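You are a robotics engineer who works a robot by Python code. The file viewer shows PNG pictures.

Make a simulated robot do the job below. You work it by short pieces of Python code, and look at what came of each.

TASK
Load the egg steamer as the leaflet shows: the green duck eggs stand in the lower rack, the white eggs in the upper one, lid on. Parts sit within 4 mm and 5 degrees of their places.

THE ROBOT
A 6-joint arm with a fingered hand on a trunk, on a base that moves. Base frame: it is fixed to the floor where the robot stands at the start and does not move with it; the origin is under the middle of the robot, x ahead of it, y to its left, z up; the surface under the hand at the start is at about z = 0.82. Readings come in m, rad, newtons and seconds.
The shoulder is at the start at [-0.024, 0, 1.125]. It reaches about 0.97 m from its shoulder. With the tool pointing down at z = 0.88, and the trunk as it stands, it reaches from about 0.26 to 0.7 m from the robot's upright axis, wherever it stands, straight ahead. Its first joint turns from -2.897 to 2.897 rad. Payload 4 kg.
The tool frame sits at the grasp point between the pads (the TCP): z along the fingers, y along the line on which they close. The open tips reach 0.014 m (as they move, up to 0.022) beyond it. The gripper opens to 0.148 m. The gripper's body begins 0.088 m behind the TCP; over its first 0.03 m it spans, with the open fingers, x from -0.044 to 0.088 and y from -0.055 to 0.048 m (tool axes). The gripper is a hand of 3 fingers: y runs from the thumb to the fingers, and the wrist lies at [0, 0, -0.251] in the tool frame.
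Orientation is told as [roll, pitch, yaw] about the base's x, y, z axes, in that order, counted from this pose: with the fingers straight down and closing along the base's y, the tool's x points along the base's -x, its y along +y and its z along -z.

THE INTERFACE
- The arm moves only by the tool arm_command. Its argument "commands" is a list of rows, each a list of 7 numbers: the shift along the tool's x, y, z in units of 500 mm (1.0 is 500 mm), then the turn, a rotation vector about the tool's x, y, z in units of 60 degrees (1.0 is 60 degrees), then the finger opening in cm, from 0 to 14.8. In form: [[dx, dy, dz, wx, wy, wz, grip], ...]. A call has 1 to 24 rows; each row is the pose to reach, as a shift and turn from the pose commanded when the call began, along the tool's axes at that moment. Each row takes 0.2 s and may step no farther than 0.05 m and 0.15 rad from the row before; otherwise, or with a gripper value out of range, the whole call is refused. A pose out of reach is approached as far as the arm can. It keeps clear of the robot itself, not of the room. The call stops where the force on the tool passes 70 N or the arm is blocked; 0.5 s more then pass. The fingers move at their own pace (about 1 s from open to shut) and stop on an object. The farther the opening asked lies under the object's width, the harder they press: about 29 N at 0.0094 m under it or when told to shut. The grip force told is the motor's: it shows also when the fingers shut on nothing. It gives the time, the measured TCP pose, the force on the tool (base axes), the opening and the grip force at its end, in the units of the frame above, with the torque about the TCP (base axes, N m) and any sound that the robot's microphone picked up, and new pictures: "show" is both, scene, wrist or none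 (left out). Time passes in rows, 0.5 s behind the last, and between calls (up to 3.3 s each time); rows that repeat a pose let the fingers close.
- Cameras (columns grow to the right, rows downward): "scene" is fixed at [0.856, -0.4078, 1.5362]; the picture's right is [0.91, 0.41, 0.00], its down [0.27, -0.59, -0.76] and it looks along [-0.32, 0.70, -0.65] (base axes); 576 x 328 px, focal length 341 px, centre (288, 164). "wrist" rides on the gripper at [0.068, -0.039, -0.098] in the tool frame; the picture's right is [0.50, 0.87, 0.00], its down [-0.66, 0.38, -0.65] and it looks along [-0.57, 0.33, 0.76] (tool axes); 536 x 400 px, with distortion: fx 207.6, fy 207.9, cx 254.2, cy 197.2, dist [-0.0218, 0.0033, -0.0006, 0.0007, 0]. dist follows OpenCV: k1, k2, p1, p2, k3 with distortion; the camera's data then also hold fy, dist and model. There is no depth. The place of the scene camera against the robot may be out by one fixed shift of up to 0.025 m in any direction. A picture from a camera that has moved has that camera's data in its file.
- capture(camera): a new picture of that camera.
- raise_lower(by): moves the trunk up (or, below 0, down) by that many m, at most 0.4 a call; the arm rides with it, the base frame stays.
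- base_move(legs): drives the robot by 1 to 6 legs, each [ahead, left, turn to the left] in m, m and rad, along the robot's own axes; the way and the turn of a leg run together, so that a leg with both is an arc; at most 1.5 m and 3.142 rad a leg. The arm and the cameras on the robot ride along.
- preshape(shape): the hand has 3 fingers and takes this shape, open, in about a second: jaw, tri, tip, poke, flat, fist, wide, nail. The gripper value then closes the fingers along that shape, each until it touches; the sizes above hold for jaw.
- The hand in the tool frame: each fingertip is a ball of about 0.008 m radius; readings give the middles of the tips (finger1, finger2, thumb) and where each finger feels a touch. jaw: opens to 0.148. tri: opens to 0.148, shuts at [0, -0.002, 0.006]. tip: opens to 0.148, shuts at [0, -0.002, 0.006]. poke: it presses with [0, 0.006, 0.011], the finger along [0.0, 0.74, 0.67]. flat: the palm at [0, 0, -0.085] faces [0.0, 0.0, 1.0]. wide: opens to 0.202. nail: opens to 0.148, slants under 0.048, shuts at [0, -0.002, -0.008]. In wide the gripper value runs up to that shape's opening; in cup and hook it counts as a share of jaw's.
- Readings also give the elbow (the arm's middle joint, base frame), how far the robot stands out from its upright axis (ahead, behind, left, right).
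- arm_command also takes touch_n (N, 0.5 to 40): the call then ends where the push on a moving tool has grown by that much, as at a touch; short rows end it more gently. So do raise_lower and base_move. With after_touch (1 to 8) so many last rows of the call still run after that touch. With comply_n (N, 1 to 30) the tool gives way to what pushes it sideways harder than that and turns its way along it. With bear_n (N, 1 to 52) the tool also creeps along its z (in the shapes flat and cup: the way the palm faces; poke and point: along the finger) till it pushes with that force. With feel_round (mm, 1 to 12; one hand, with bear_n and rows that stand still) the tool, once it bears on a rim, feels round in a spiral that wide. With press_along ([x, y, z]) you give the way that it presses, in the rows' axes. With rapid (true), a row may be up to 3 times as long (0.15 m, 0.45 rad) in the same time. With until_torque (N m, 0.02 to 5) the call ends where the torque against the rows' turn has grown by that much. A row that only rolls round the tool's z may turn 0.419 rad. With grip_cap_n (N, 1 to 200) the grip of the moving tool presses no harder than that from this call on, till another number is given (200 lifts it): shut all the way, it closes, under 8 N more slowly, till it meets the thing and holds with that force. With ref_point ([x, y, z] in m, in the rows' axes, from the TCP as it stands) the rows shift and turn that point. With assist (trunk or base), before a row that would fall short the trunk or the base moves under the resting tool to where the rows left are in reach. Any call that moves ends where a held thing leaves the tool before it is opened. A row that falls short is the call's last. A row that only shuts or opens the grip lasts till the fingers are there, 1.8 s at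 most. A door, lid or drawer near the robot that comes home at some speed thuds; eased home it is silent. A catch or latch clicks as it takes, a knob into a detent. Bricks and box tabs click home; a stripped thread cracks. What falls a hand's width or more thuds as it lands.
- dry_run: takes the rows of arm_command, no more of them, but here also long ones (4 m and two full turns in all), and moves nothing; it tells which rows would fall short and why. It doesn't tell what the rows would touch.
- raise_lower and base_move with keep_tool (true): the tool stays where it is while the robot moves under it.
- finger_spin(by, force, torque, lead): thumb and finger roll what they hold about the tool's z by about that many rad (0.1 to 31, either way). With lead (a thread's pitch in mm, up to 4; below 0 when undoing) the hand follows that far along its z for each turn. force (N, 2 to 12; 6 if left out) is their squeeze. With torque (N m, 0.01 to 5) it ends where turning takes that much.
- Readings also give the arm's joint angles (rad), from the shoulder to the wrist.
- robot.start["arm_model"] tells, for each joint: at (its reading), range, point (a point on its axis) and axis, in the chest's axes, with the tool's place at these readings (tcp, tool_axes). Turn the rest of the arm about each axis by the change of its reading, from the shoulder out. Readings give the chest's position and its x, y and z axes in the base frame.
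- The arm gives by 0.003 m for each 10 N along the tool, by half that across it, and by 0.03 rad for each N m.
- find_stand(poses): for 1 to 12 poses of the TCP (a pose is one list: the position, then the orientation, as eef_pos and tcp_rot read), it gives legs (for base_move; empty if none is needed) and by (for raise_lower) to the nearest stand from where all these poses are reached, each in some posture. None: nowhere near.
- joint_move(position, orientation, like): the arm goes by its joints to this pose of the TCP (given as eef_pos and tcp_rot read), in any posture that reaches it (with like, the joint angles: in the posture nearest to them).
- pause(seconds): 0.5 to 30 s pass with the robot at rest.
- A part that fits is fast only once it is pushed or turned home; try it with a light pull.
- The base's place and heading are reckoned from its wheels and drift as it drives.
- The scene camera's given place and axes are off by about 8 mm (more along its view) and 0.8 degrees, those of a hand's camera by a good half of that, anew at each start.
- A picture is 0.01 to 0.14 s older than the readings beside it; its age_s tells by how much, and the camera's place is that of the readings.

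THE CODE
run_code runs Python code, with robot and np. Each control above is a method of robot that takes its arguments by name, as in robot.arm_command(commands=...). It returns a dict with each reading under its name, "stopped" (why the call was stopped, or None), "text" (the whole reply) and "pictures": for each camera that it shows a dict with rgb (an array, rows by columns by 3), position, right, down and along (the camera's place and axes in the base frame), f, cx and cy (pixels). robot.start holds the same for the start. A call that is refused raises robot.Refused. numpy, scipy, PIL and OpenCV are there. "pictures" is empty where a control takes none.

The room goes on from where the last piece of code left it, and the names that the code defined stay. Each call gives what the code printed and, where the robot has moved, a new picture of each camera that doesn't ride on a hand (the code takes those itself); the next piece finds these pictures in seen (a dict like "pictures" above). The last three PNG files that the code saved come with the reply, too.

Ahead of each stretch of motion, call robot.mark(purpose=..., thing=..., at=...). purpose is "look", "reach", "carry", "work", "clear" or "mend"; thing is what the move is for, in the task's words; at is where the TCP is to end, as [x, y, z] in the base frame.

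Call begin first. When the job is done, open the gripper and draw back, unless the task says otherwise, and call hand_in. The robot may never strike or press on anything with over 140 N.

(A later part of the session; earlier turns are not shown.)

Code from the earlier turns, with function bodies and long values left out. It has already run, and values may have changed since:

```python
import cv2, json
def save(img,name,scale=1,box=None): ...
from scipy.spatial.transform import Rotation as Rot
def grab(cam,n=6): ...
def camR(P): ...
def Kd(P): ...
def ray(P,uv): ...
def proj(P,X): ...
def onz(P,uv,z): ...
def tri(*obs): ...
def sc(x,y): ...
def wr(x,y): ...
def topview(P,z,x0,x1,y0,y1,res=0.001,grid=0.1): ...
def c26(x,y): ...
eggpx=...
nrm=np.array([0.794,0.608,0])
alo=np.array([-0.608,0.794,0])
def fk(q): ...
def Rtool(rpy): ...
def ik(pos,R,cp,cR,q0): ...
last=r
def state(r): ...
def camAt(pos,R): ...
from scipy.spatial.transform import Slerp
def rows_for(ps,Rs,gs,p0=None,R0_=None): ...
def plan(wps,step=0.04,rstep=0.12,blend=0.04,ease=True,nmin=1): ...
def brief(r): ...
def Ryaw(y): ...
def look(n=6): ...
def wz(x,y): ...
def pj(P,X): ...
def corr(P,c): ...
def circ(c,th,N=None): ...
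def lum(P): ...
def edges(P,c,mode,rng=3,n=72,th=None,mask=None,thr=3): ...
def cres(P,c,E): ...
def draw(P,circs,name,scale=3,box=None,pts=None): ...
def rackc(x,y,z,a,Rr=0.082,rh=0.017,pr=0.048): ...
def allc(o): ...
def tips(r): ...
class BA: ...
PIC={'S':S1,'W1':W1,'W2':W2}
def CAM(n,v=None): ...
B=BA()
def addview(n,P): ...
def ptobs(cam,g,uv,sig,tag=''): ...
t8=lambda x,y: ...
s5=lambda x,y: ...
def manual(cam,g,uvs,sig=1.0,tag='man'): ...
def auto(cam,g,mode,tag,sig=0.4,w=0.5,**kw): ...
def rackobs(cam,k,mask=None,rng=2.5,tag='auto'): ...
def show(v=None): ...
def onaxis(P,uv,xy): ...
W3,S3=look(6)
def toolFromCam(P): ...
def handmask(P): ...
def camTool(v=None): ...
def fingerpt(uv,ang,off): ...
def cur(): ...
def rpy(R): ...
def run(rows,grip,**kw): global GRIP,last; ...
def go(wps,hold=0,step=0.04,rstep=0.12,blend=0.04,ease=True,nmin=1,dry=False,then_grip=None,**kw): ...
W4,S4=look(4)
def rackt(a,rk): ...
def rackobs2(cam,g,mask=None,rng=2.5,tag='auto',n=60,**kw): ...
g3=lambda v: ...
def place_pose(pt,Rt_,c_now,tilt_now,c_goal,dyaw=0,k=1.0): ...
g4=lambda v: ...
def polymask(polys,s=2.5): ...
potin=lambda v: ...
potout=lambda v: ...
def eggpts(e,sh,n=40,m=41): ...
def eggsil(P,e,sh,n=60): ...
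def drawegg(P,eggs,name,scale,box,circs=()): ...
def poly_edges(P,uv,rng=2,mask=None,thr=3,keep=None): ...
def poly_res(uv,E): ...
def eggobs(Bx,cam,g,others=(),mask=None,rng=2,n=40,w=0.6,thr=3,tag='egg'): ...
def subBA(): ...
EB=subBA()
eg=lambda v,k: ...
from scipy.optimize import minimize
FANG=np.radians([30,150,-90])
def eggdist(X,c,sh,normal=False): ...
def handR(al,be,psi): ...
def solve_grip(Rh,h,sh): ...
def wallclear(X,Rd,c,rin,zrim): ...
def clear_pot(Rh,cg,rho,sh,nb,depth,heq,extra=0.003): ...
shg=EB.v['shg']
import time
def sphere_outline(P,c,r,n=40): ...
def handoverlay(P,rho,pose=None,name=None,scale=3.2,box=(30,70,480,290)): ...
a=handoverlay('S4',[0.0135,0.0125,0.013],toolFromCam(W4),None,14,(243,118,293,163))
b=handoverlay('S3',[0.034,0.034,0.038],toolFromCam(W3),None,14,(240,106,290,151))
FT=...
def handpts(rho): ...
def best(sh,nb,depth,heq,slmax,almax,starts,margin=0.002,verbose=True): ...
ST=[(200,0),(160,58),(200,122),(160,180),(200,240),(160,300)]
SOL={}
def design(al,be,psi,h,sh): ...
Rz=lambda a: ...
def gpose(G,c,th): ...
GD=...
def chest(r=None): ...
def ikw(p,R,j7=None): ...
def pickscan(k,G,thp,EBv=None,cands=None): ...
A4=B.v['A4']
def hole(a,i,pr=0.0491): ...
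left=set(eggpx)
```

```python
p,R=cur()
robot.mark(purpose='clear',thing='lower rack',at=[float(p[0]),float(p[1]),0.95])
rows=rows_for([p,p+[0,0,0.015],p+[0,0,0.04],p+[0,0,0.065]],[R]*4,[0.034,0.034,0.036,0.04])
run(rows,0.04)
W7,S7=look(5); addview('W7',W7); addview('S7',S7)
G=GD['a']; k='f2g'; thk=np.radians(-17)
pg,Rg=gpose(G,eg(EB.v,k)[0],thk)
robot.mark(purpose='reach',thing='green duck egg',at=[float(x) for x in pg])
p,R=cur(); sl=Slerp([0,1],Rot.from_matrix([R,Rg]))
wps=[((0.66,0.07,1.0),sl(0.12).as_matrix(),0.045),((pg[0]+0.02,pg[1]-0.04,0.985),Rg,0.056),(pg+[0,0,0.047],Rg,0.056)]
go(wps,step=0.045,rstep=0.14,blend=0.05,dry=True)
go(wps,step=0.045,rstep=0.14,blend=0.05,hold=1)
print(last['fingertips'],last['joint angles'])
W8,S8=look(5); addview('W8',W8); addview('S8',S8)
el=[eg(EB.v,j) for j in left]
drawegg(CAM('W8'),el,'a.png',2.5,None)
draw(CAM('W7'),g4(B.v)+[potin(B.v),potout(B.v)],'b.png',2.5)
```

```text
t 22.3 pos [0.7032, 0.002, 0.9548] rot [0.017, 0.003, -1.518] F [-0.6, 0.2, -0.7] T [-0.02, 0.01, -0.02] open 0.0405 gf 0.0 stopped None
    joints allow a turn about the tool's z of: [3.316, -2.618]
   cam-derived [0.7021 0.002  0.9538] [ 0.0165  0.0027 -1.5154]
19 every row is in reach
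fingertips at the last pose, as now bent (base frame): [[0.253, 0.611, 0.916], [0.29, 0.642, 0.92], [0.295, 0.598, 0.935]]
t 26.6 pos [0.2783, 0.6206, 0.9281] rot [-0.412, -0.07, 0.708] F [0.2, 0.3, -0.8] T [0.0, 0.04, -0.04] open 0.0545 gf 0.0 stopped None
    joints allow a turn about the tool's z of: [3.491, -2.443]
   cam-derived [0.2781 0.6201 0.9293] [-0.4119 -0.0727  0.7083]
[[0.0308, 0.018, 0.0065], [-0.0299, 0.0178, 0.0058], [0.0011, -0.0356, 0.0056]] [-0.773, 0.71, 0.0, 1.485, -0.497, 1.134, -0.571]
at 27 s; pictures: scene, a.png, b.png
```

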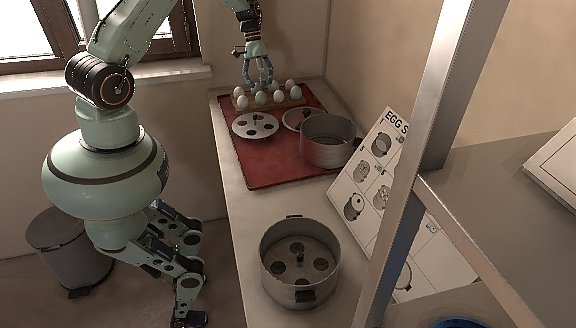

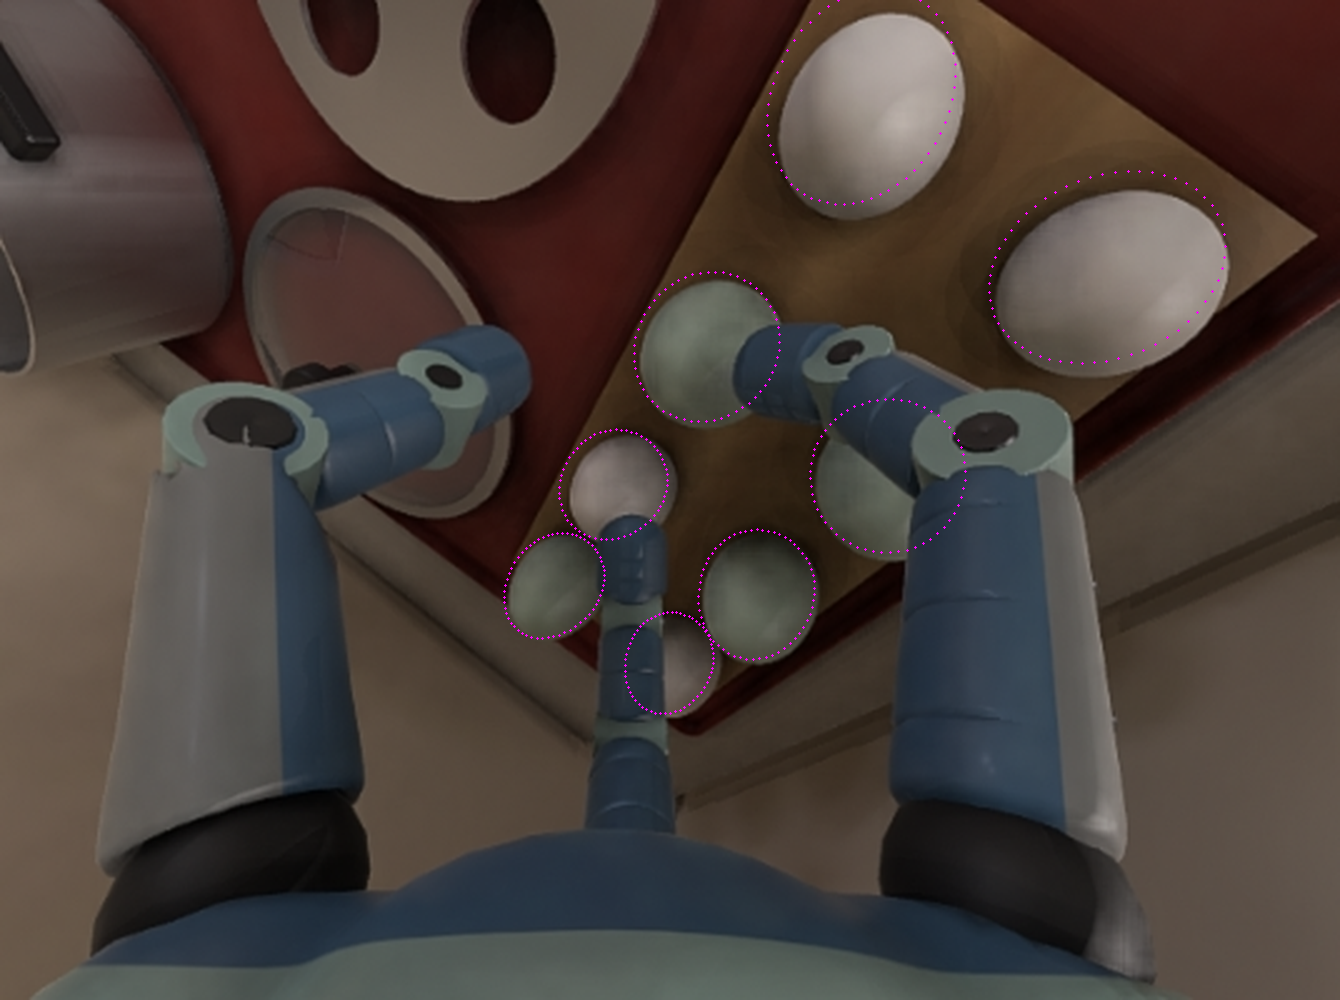

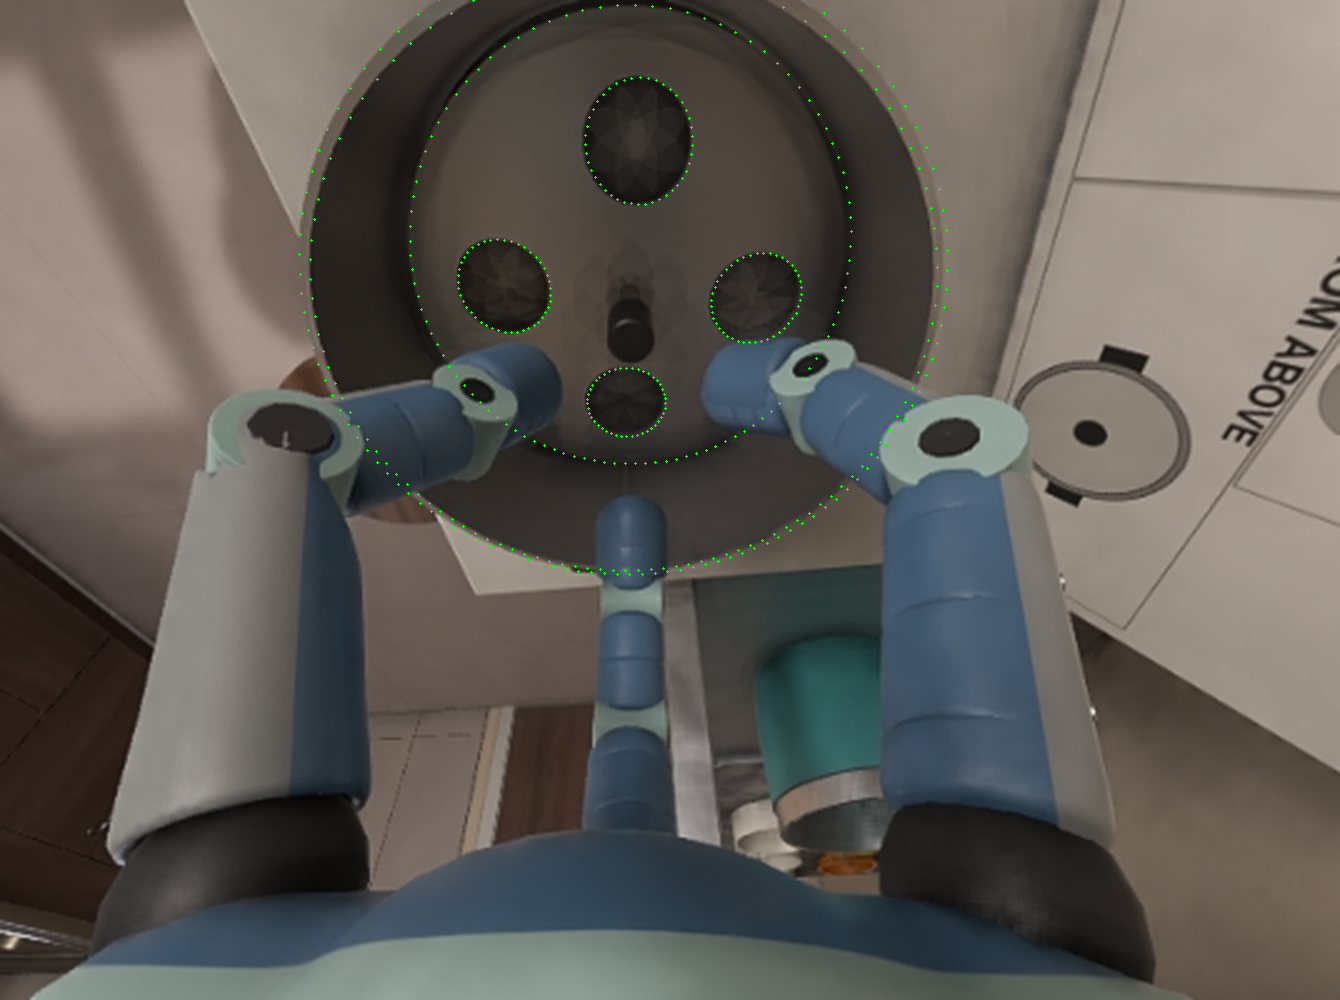

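```python
t=time.time()
for k_ in EB.pri: B.add(k_,EB.v[k_],EB.pri[k_][1],EB.pri[k_][0])
B.obs+=EB.obs
hm8=handmask(W8)
def bluemask(P,d=7):
    a=np.asarray(P['rgb'],float); m=(a[...,2]>a[...,0]+8)&(a[...,2]>a[...,1]+2)
    return cv2.dilate(m.astype(np.uint8),np.ones((d,d),np.uint8))
HME=polymask([[(155,380),(400,345),(470,318),(535,330),(540,420),(330,520),(380,800),(380,900),(580,830),(592,510),(672,510),(680,830),(880,880),(900,500),(725,420),(725,330),(890,318),(1000,380),(1085,400),(1170,1000),(80,1000)]])
rackobs('W8','B',HME,rng=5)
manual('W8',lambda v:v['lid'],[wr(*p) for p in [(244,285),(320,187),(400,222),(470,310),(513,430),(440,519),(380,505),(258,365)]],sig=1.0)
B.solve(free=['B','dW8','lid','cW']); B.rep()
def refit_eggs(cams,keys,rngs=(7,3,2),free=None,masks=None):
    for rng in rngs:
        B.obs=[o for o in B.obs if not(o['tag']=='egg' and o['cam'] in cams)]
        for c in cams:
            for k in keys:
                oth=[eg(B.v,j) for j in keys if j!=k]
                eggobs(B,c,lambda v,k=k:eg(v,k),oth,mask=(masks or {}).get(c,HME),rng=rng,thr=4)
        X=subBA(); fr=free or (list(keys)+['zg','zw','shg','shw']); X.pri={k:B.pri[k] for k in fr}; X.obs=[o for o in B.obs if o['tag']=='egg']; c=X.solve(free=fr); B.v.update({k:X.v[k] for k in fr})
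    return c
refit_eggs(['W8'],list(eggpx)); print(time.time()-t)
# rack in pot after release, second view
B.add('A5',B.v['A4'],[0.002,0.002,0.002,0.1,0.005,0.005],np.r_[B.v['A4'][:4],0,0]); g5=lambda v:rackt(v['A5'],v['rk'])
for i in range(1,5):
    auto('W7',lambda v,i=i:g5(v)[i],1,'A5w',n=24,rng=2.5,thr=2)
    u=pj(CAM('S8'),np.array(g5(B.v)[i][:3]))
    if u[1]<275: auto('S8',lambda v,i=i:g5(v)[i],1,'A5s',n=20,rng=2,thr=3)
auto('W7',potin,1,'potW7',n=90,rng=2.5,thr=5,mask=HME)
print(B.solve()); B.rep(['cW','cS','A5','B','rk','pot','wall','bas','lid','dW7','dW8','shg','shw','zg','zw']+list(eggpx)); print(time.time()-t)
el=[eg(B.v,j) for j in left]
drawegg(CAM('W8'),el,'a.png',2.5,None,circs=show()[5:10]+[B.v['bas'],B.v['lid']])
save(np.clip(W8['rgb']*1.5,0,255),'b.png',5,(240,0,500,280))
```

```text
cW [ 0.0008  0.0051  0.0032 -0.0016 -0.0001 -0.0025] +- [0.0001 0.0001 0.0001 0.0005 0.0003 0.0004]
B [0.3359 0.4624 0.8478 0.2233] +- [0.0002 0.0003 0.0004 0.0042]
lid [0.4777 0.5937 0.834  0.0905] +- [0.0006 0.0009 0.0009 0.0004]
dW8 [-0.001  -0.0009 -0.0002  0.0014 -0.0004 -0.0004] +- [0.0005 0.0005 0.0006 0.0017 0.0018 0.0018]
15.6142737865448
110.13965136753362
cW [ 0.0007  0.0048  0.0028 -0.0014  0.0002 -0.0022] +- [0.0006 0.0008 0.0007 0.0017 0.0017 0.0018]
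cS [-0.0011  0.0123  0.0043 -0.0017  0.0043 -0.0071] +- [0.0018 0.0016 0.0018 0.0016 0.0019 0.002 ]
A5 [ 0.7021  0.002   0.8477 -1.043   0.0002  0.0027] +- [0.0006 0.0007 0.0009 0.0035 0.0044 0.0043]
B [0.3354 0.4627 0.8477 0.2234] +- [0.0007 0.0006 0.001  0.0044]
rk [0.0832 0.0177 0.0491] +- [0.0002 0.0001 0.0001]
pot [0.7009 0.0006 0.9146 0.0874] +- [0.0006 0.0006 0.0009 0.0002]
wall [0.0013] +- [0.0001]
bas [0.6058 0.4484 0.92   0.0857] +- [0.0015 0.0011 0.0012 0.0007]
lid [0.4773 0.5944 0.8339 0.0906] +- [0.001  0.0012 0.0013 0.0005]
dW7 [ 0.0003 -0.      0.      0.0008  0.0004  0.0003] +- [0.0005 0.0005 0.0005 0.0018 0.0018 0.0019]
dW8 [-0.0004 -0.0005 -0.0001  0.     -0.0005 -0.001 ] +- [0.0007 0.0006 0.0006 0.0017 0.0016 0.0014]
shg [0.0231 0.0329 0.0275] +- [0.0001 0.0008 0.0011]
shw [0.0215 0.03   0.0237] +- [0.0001 0.0008 0.0011]
zg [0.8592] +- [0.0013]
zw [0.8555] +- [0.0012]
f1w [0.2244 0.5663] +- [0.0008 0.0008]
f2g [0.2772 0.6152] +- [0.0008 0.0008]
f3w [0.33   0.6638] +- [0.0009 0.0009]
f4g [0.383  0.7128] +- [0.0011 0.001 ]
b1w [0.1754 0.6192] +- [0.0009 0.0009]
b2g [0.2283 0.668 ] +- [0.0009 0.001 ]
b3g [0.2812 0.7168] +- [0.001  0.0011]
b4w [0.3341 0.7657] +- [0.0011 0.0012]
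80.02352237701416
at 27 s; pictures: a.png, b.png
```

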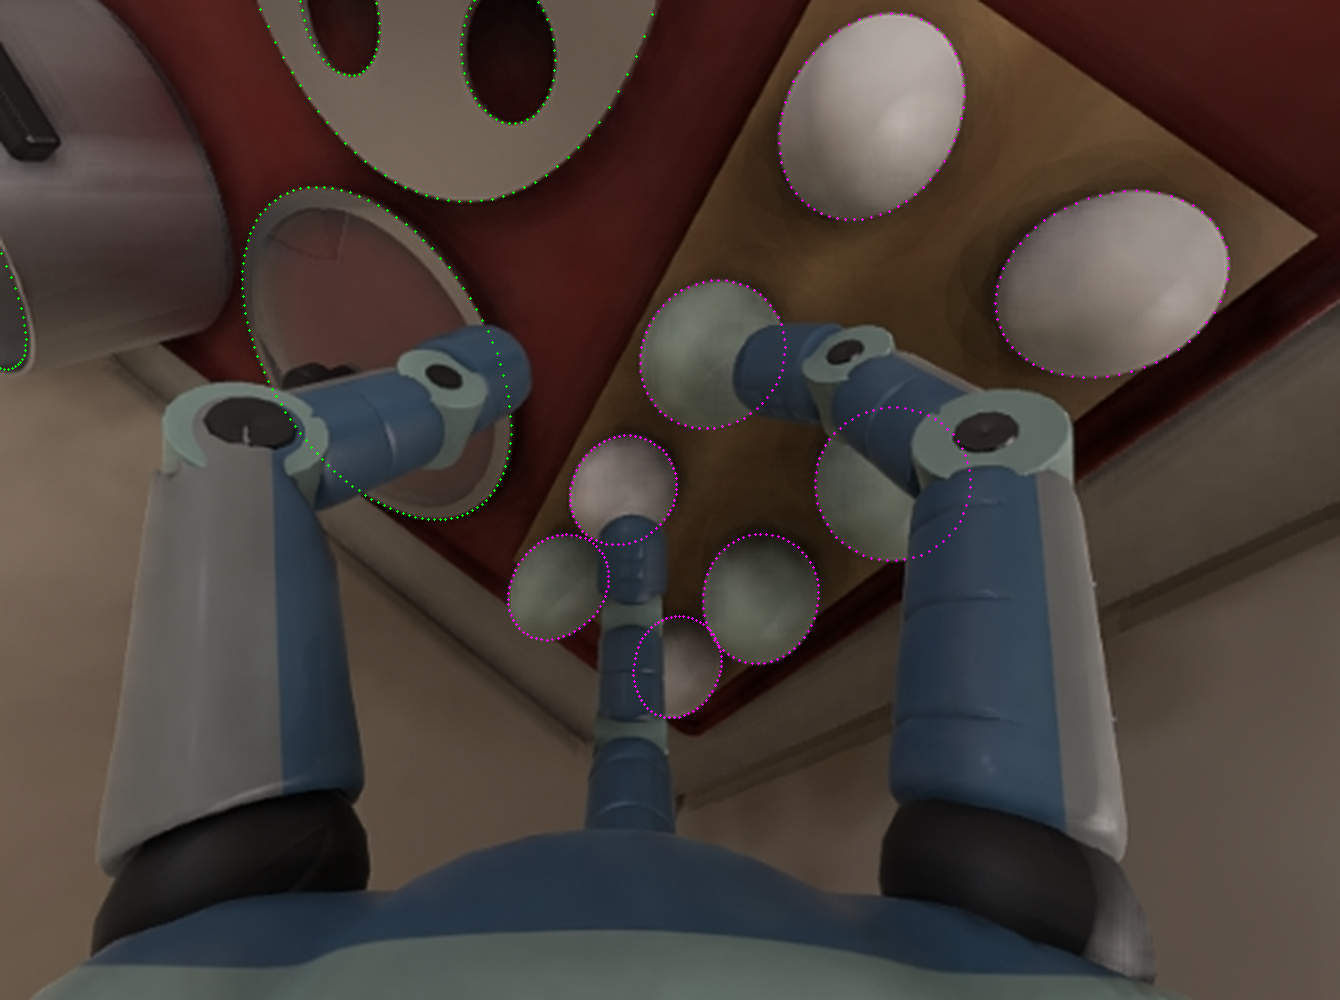

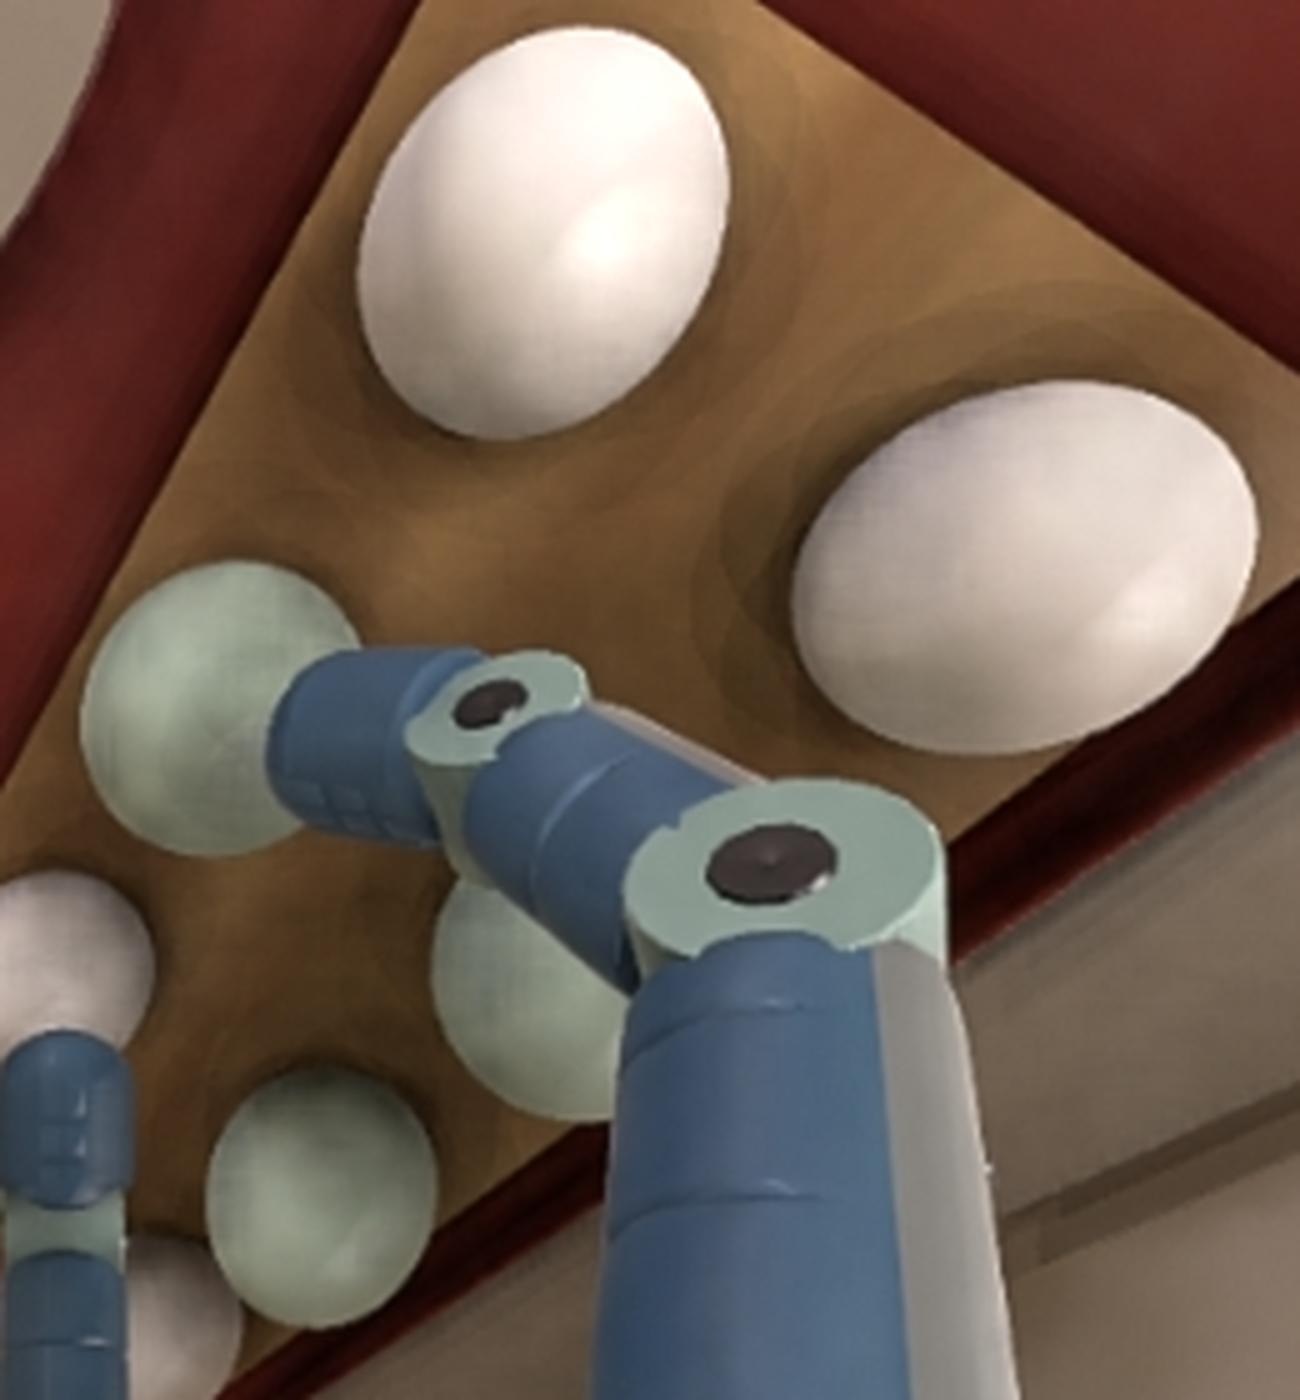

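```python
shg=B.v['shg']; shw=B.v['shw']
GD={'a':design(24,157,57,0.0132,shg),'b':design(24,203,122,0.0134,shg),'a4':design(21,155,57,0.014,shg),'b4':design(21,205,123,0.0143,shg)}
G=GD['a']; k='f2g'
pg,Rg=gpose(G,eg(B.v,k)[0],thk); print(pg,rpy(Rg))
go([(pg,Rg,0.054)],step=0.018)
NV=[9]
def snap(n=4,scene=True):
    i=NV[0]; NV[0]+=1
    Wn=grab('wrist',n); PIC['W%d'%i]=Wn
    if scene: PIC['S%d'%i]=grab('scene',n)
    B.v['dW%d'%i]=np.zeros(6); B.pri_d=None
    return 'W%d'%i,'S%d'%i
wn,sn=snap()
def fitegg(cams,e0,sh,tilt=False,rngs=(4,2),sig=(0.003,0.003,0.001),others=(),masks=None,verbose=True):
    X=subBA(); X.add('e',list(e0[:3])+[0,0],list(sig)+([0.15,0.15] if tilt else [1e-4,1e-4]))
    if len(e0)>3: X.v['e'][3:]=e0[3:]
    for rng in rngs:
        X.obs=[]
        for c in cams:
            m=None
            if c[0]=='W': m=(masks or {}).get(c,bluemask(PIC[c]))
            else: m=(masks or {}).get(c,bluemask(PIC[c],3))
            eggobs(X,c,lambda v:(v['e'],sh),others,mask=m,rng=rng if c[0]=='W' else 1.5,n=60 if c[0]=='W' else 36,thr=3)
        X.solve(free=['e'])
    if verbose: print('egg',X.v['e'],'+-',X.sd['e'],[(o['cam'],len(o['E']),round(float(np.std(o['f'](CAM(o['cam'],X.v),X.v))),2)) for o in X.obs])
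    return X.v['e'],X
e,X=fitegg([wn],eg(B.v,k)[0],shg)
p,R=cur(); pg2,_=gpose(G,e[:3],thk); print('to go',(pg2-p)*1000)
drawegg(CAM(wn),[(e,shg)]+[eg(B.v,j) for j in left if j!=k],'a.png',4,(120,40,440,300))
```

```text
[0.273  0.6184 0.8779] [-0.4132 -0.0707  0.713 ]
t 27.8 pos [0.2716, 0.6164, 0.8768] rot [-0.412, -0.07, 0.708] F [-0.2, -1.8, 0.1] T [0.0, -0.03, -0.01] open 0.0545 gf 0.0 stopped None
    joints allow a turn about the tool's z of: [3.491, -2.443]
   cam-derived [0.2714 0.6176 0.8769] [-0.4132 -0.072   0.7092]
egg [ 0.2767  0.6157  0.8584 -0.      0.    ] +- [0.0002 0.0001 0.0003 0.0001 0.0001] [('W9', 56, 0.18)]
to go [1.0993 1.2762 0.1415]
at 28 s; pictures: scene, a.png
```

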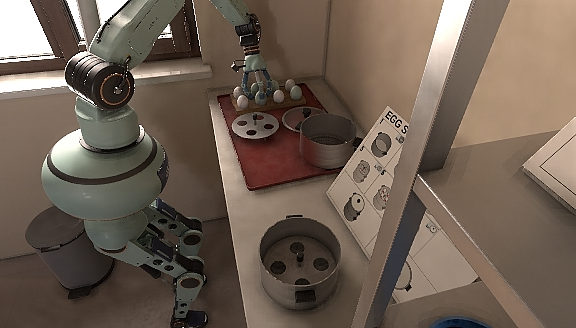

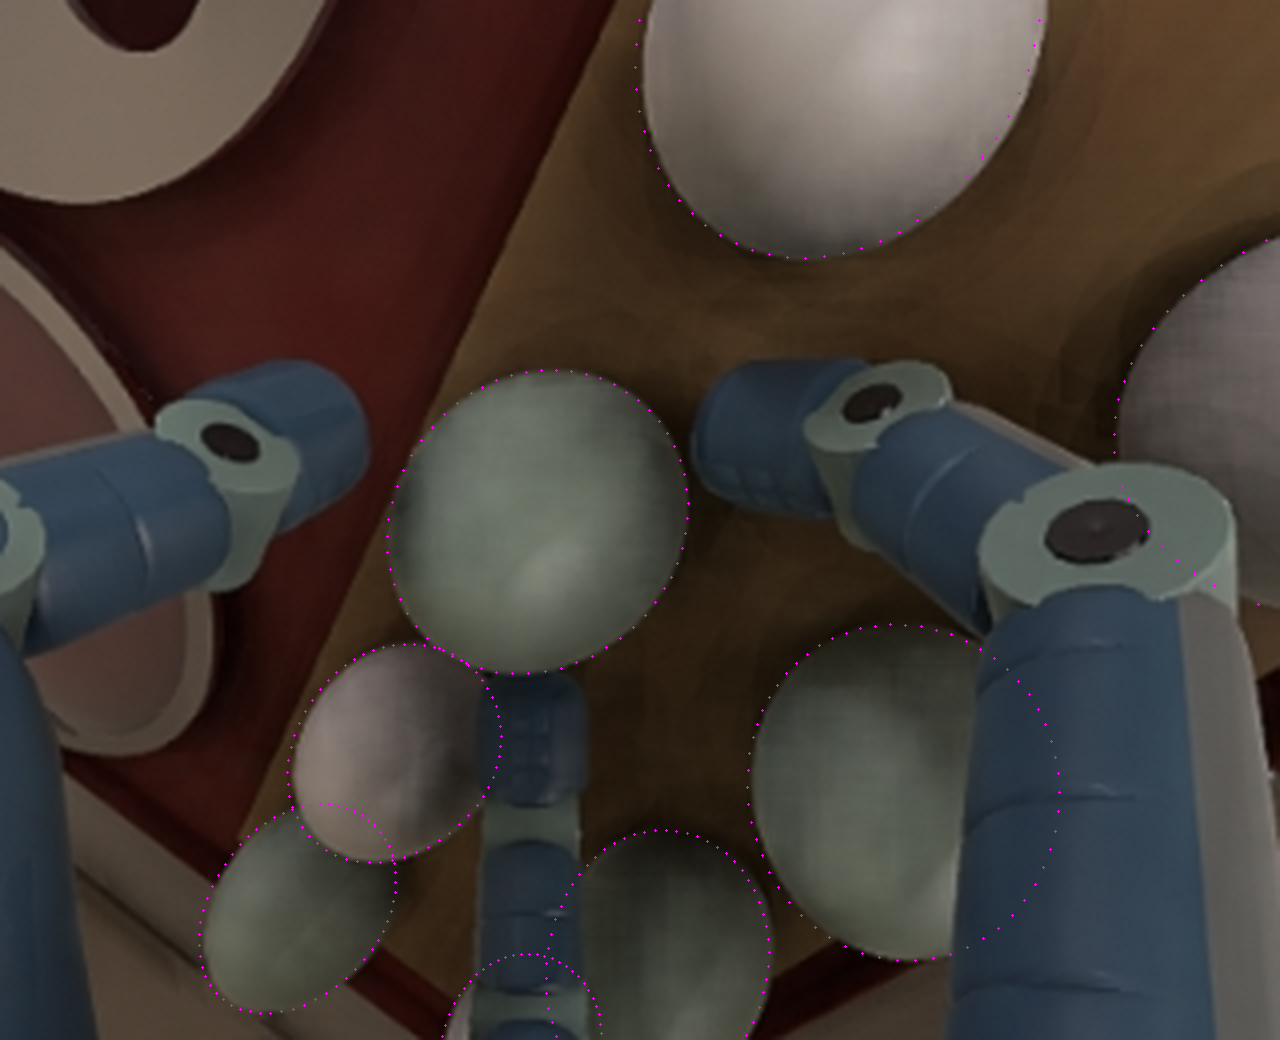

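```python
p,R=cur()
rows=rows_for([pg2]*3,[R]*3,[0.054,0.054,0.0])
run(rows,0.0,grip_cap_n=6); print(last['fingertips'])
wn,sn=snap()
e,X=fitegg([wn],eg(B.v,k)[0],shg,tilt=True,sig=(0.002,0.002,0.0007))
drawegg(CAM(wn),[(e,shg)],'a.png',6,(160,90,360,260))
a=drawegg(CAM(sn),[(e,shg)],None,20,(240,70,285,115)); b=drawegg(CAM('S'),[eg(B.v,k)],None,20,(240,70,285,115)); save(np.hstack([a,b]),'b.png')
```

```text
t 29.4 pos [0.2736, 0.6171, 0.8769] rot [-0.412, -0.07, 0.708] F [-0.8, -0.9, 0.4] T [-0.02, 0.0, 0.0] open 0.0382 gf 5.6 stopped None
    mean force: [-0.39, -0.16, 0.05]
    touch: [[0.019, 0.0117, 0.0092], [-0.0192, 0.0105, 0.0083], [0.0, -0.0205, 0.0072]]
    joints allow a turn about the tool's z of: [3.491, -2.443]
   cam-derived [0.272  0.6195 0.8775] [-0.4108 -0.0695  0.7093]
[[0.0239, 0.0142, 0.0069], [-0.0241, 0.0142, 0.0055], [0.0008, -0.027, 0.0066]]
egg [0.2764 0.6171 0.8587 0.0048 0.0074] +- [0.0002 0.0002 0.0005 0.0274 0.027 ] [('W10', 36, 0.18)]
at 29 s; pictures: scene, a.png, b.png
```

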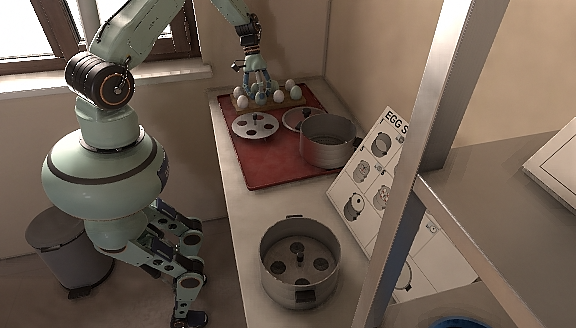

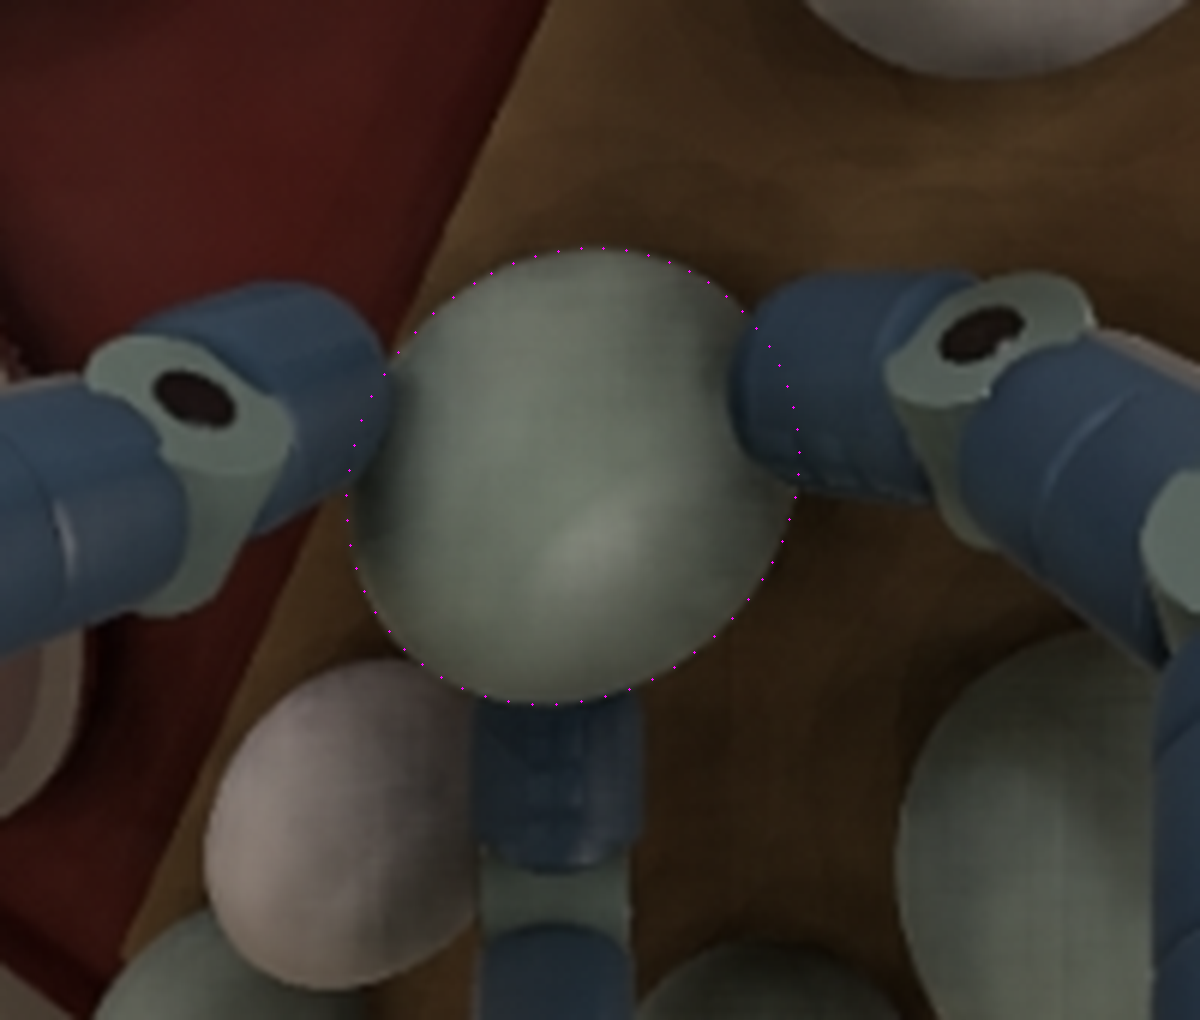

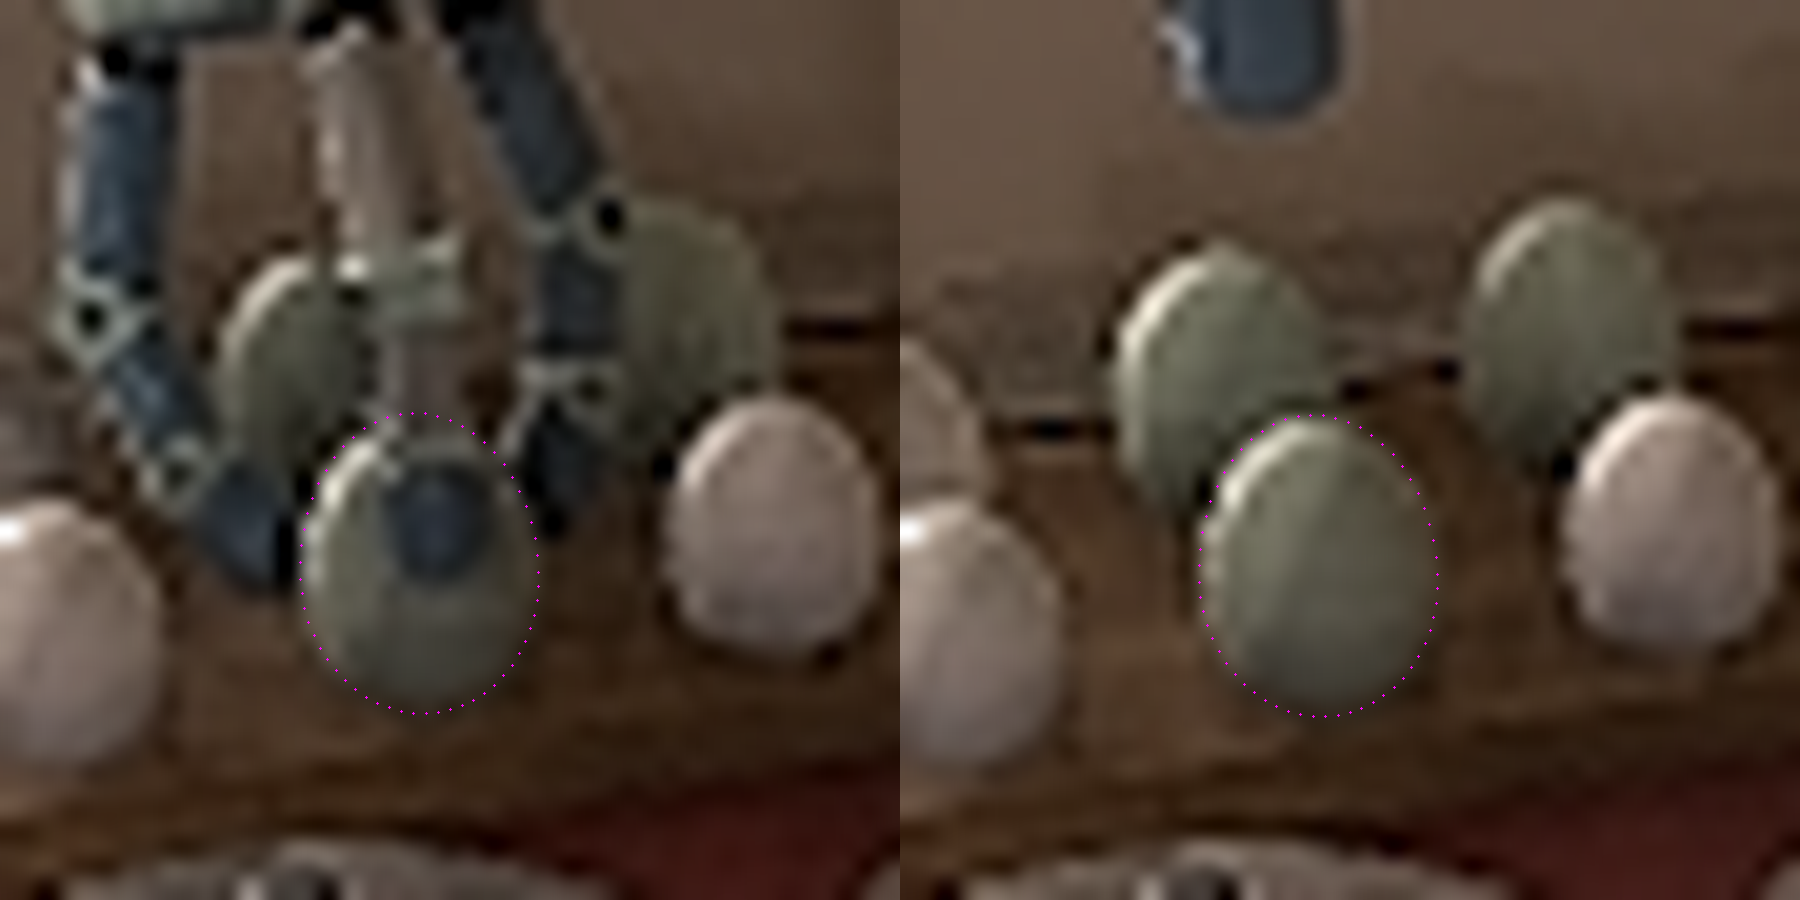

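```python
def cur():
    P=robot.capture(camera='wrist')['pictures']['wrist']; p,R=toolFromCam(P); p2,R2=state(last)
    if np.linalg.norm(p-p2)<0.004 and Rot.from_matrix(R.T@R2).magnitude()<0.01:
        return (p+p2)/2,R@Rot.from_rotvec(Rot.from_matrix(R.T@R2).as_rotvec()/2).as_matrix()
    return p,R
def inTool(e,wn):
    p,R=toolFromCam(PIC[wn]); ax=Rot.from_rotvec([e[3],e[4],0]).as_matrix()[:,2] if len(e)>3 else np.array([0,0,1.])
    return R.T@(np.array(e[:3])-p),R.T@ax
def fromTool(et,p,R):
    ax=R@et[1]; rv=np.cross([0,0,1],ax); return np.r_[p+R@et[0],rv[:2]]
ET=inTool(np.r_[e[:3],0,0],wn); print(ET); wgrip=wn
A5=B.v['A5']; hc,thh=hole(A5,0)
HEQ=shg[2]*np.sqrt(1-(0.0175/shg[0])**2); print(HEQ)
pp,Rp=gpose(G,hc+[0,0,HEQ],thh)
robot.mark(purpose='carry',thing='green duck egg',at=[float(x) for x in pp])
p,R=cur()
go([(p+[0,0,0.022],R,0)],step=0.01)
wn,sn=snap()
e,X=fitegg([wn],fromTool(ET,*toolFromCam(PIC[wn])),shg,tilt=True,sig=(0.002,0.002,0.002)); print(inTool(e,wn))
a=draw(CAM(wgrip),[],None,6,(190,110,330,230)); b=draw(CAM(wn),[],None,6,(190,110,330,230)); save(np.clip(np.hstack([a,b])*1.6,0,255),'a.png')
```

```text
(array([-0.0005,  0.0033,  0.0192]), array([-0.0694, -0.3984, -0.9146]))
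0.01792738660637163
t 30.5 pos [0.2739, 0.6175, 0.8999] rot [-0.412, -0.07, 0.708] F [0.0, 0.1, 0.0] T [-0.04, 0.01, -0.04] open 0.0389 gf 6.1 stopped None
    touch: [[0.0186, 0.0115, 0.0078], [-0.0196, 0.0104, 0.0088], [-0.0008, -0.0204, 0.0066]]
    joints allow a turn about the tool's z of: [3.491, -2.443]
   cam-derived [0.2733 0.6171 0.8996] [-0.4121 -0.0704  0.7081]
egg [ 0.2776  0.6143  0.8801 -0.0239  0.0312] +- [0.0003 0.0002 0.0006 0.0272 0.0299] [('W11', 36, 0.15)]
(array([-0.0008,  0.0032,  0.0196]), array([-0.1098, -0.4002, -0.9098]))
at 31 s; pictures: scene, a.png
```

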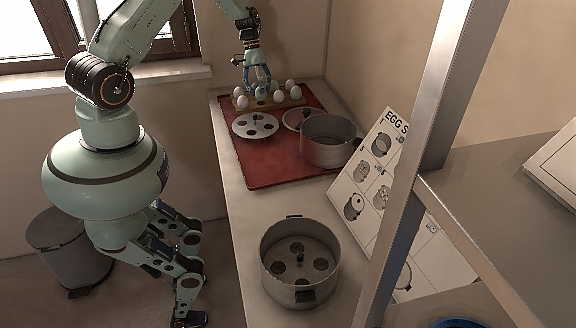

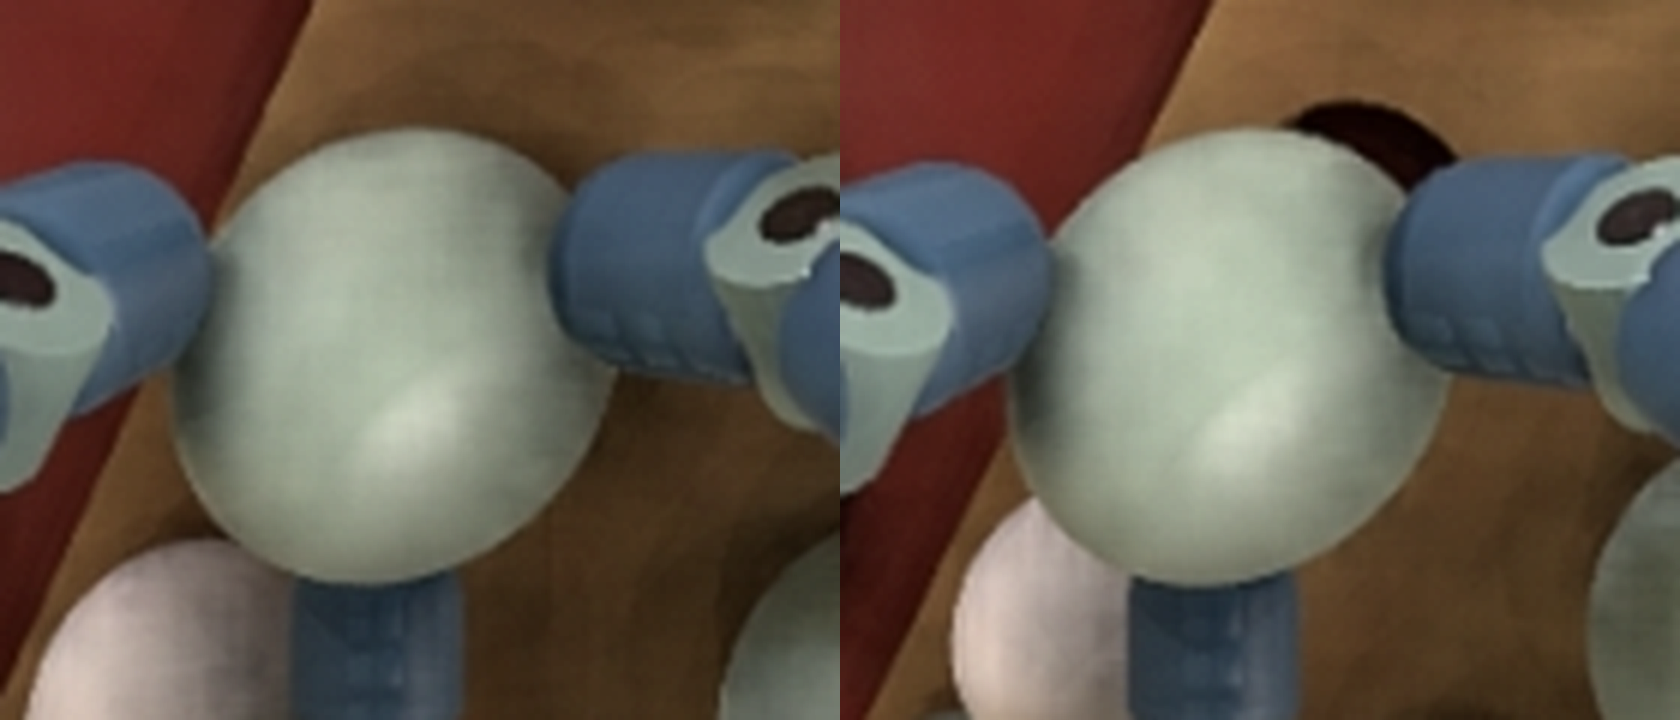

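```python
def carry_wps(Rp,pp,zc=1.0,hover=0.052,g=0):
    p,R=cur(); sl=Slerp([0,1],Rot.from_matrix([R,Rp]))
    d=np.array([pp[0]-p[0],pp[1]-p[1],0]); d/=np.linalg.norm(d)
    return [(np.array([p[0],p[1],max(p[2]+0.02,0.955)]),R,g),(np.array([p[0],p[1],zc])+d*0.08,sl(0.08).as_matrix(),g),(np.array([pp[0],pp[1],zc-0.005])-d*0.01,Rp,g),(pp+[0,0,hover],Rp,g)]
wps=carry_wps(Rp,pp)
go(wps,step=0.045,rstep=0.14,blend=0.04,dry=True)
go(wps,step=0.045,rstep=0.14,blend=0.04)
left.discard(k)
wn,sn=snap(5)
e,X=fitegg([wn,sn],fromTool(ET,*toolFromCam(PIC[wn])),shg,tilt=True,sig=(0.002,0.002,0.002)); print(inTool(e,wn))
drawegg(CAM(wn),[(e,shg)],'a.png',2.5,None,circs=g5(B.v)+[potin(B.v),potout(B.v)])
drawegg(CAM(sn),[(e,shg)],'b.png',9,(245,200,365,320),circs=g5(B.v)+[B.v['pot']])
```

```text
22 every row is in reach
fingertips at the last pose, as now bent (base frame): [[0.706, -0.022, 0.924], [0.754, -0.024, 0.928], [0.728, -0.06, 0.942]]
t 35.4 pos [0.7295, -0.0327, 0.9376] rot [-0.419, -0.067, -0.03] F [0.2, -0.4, 0.2] T [-0.02, 0.01, 0.0] open 0.0389 gf 6.0 stopped None
    touch: [[0.0189, 0.0107, 0.0084], [-0.0191, 0.0109, 0.0063], [-0.0009, -0.0206, 0.0059]]
    joints allow a turn about the tool's z of: [4.363, -1.571]
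   cam-derived [ 0.7294 -0.0322  0.9373] [-0.4183 -0.0673 -0.0289]
egg [ 0.7313 -0.0366  0.9181  0.105   0.0626] +- [0.0002 0.0002 0.0005 0.0345 0.0292] [('W12', 33, 0.52), ('S12', 26, 0.68)]
(array([-0.0009,  0.0032,  0.0195]), array([-0.1322, -0.4939, -0.8594]))
at 35 s; pictures: scene, a.png, b.png
```

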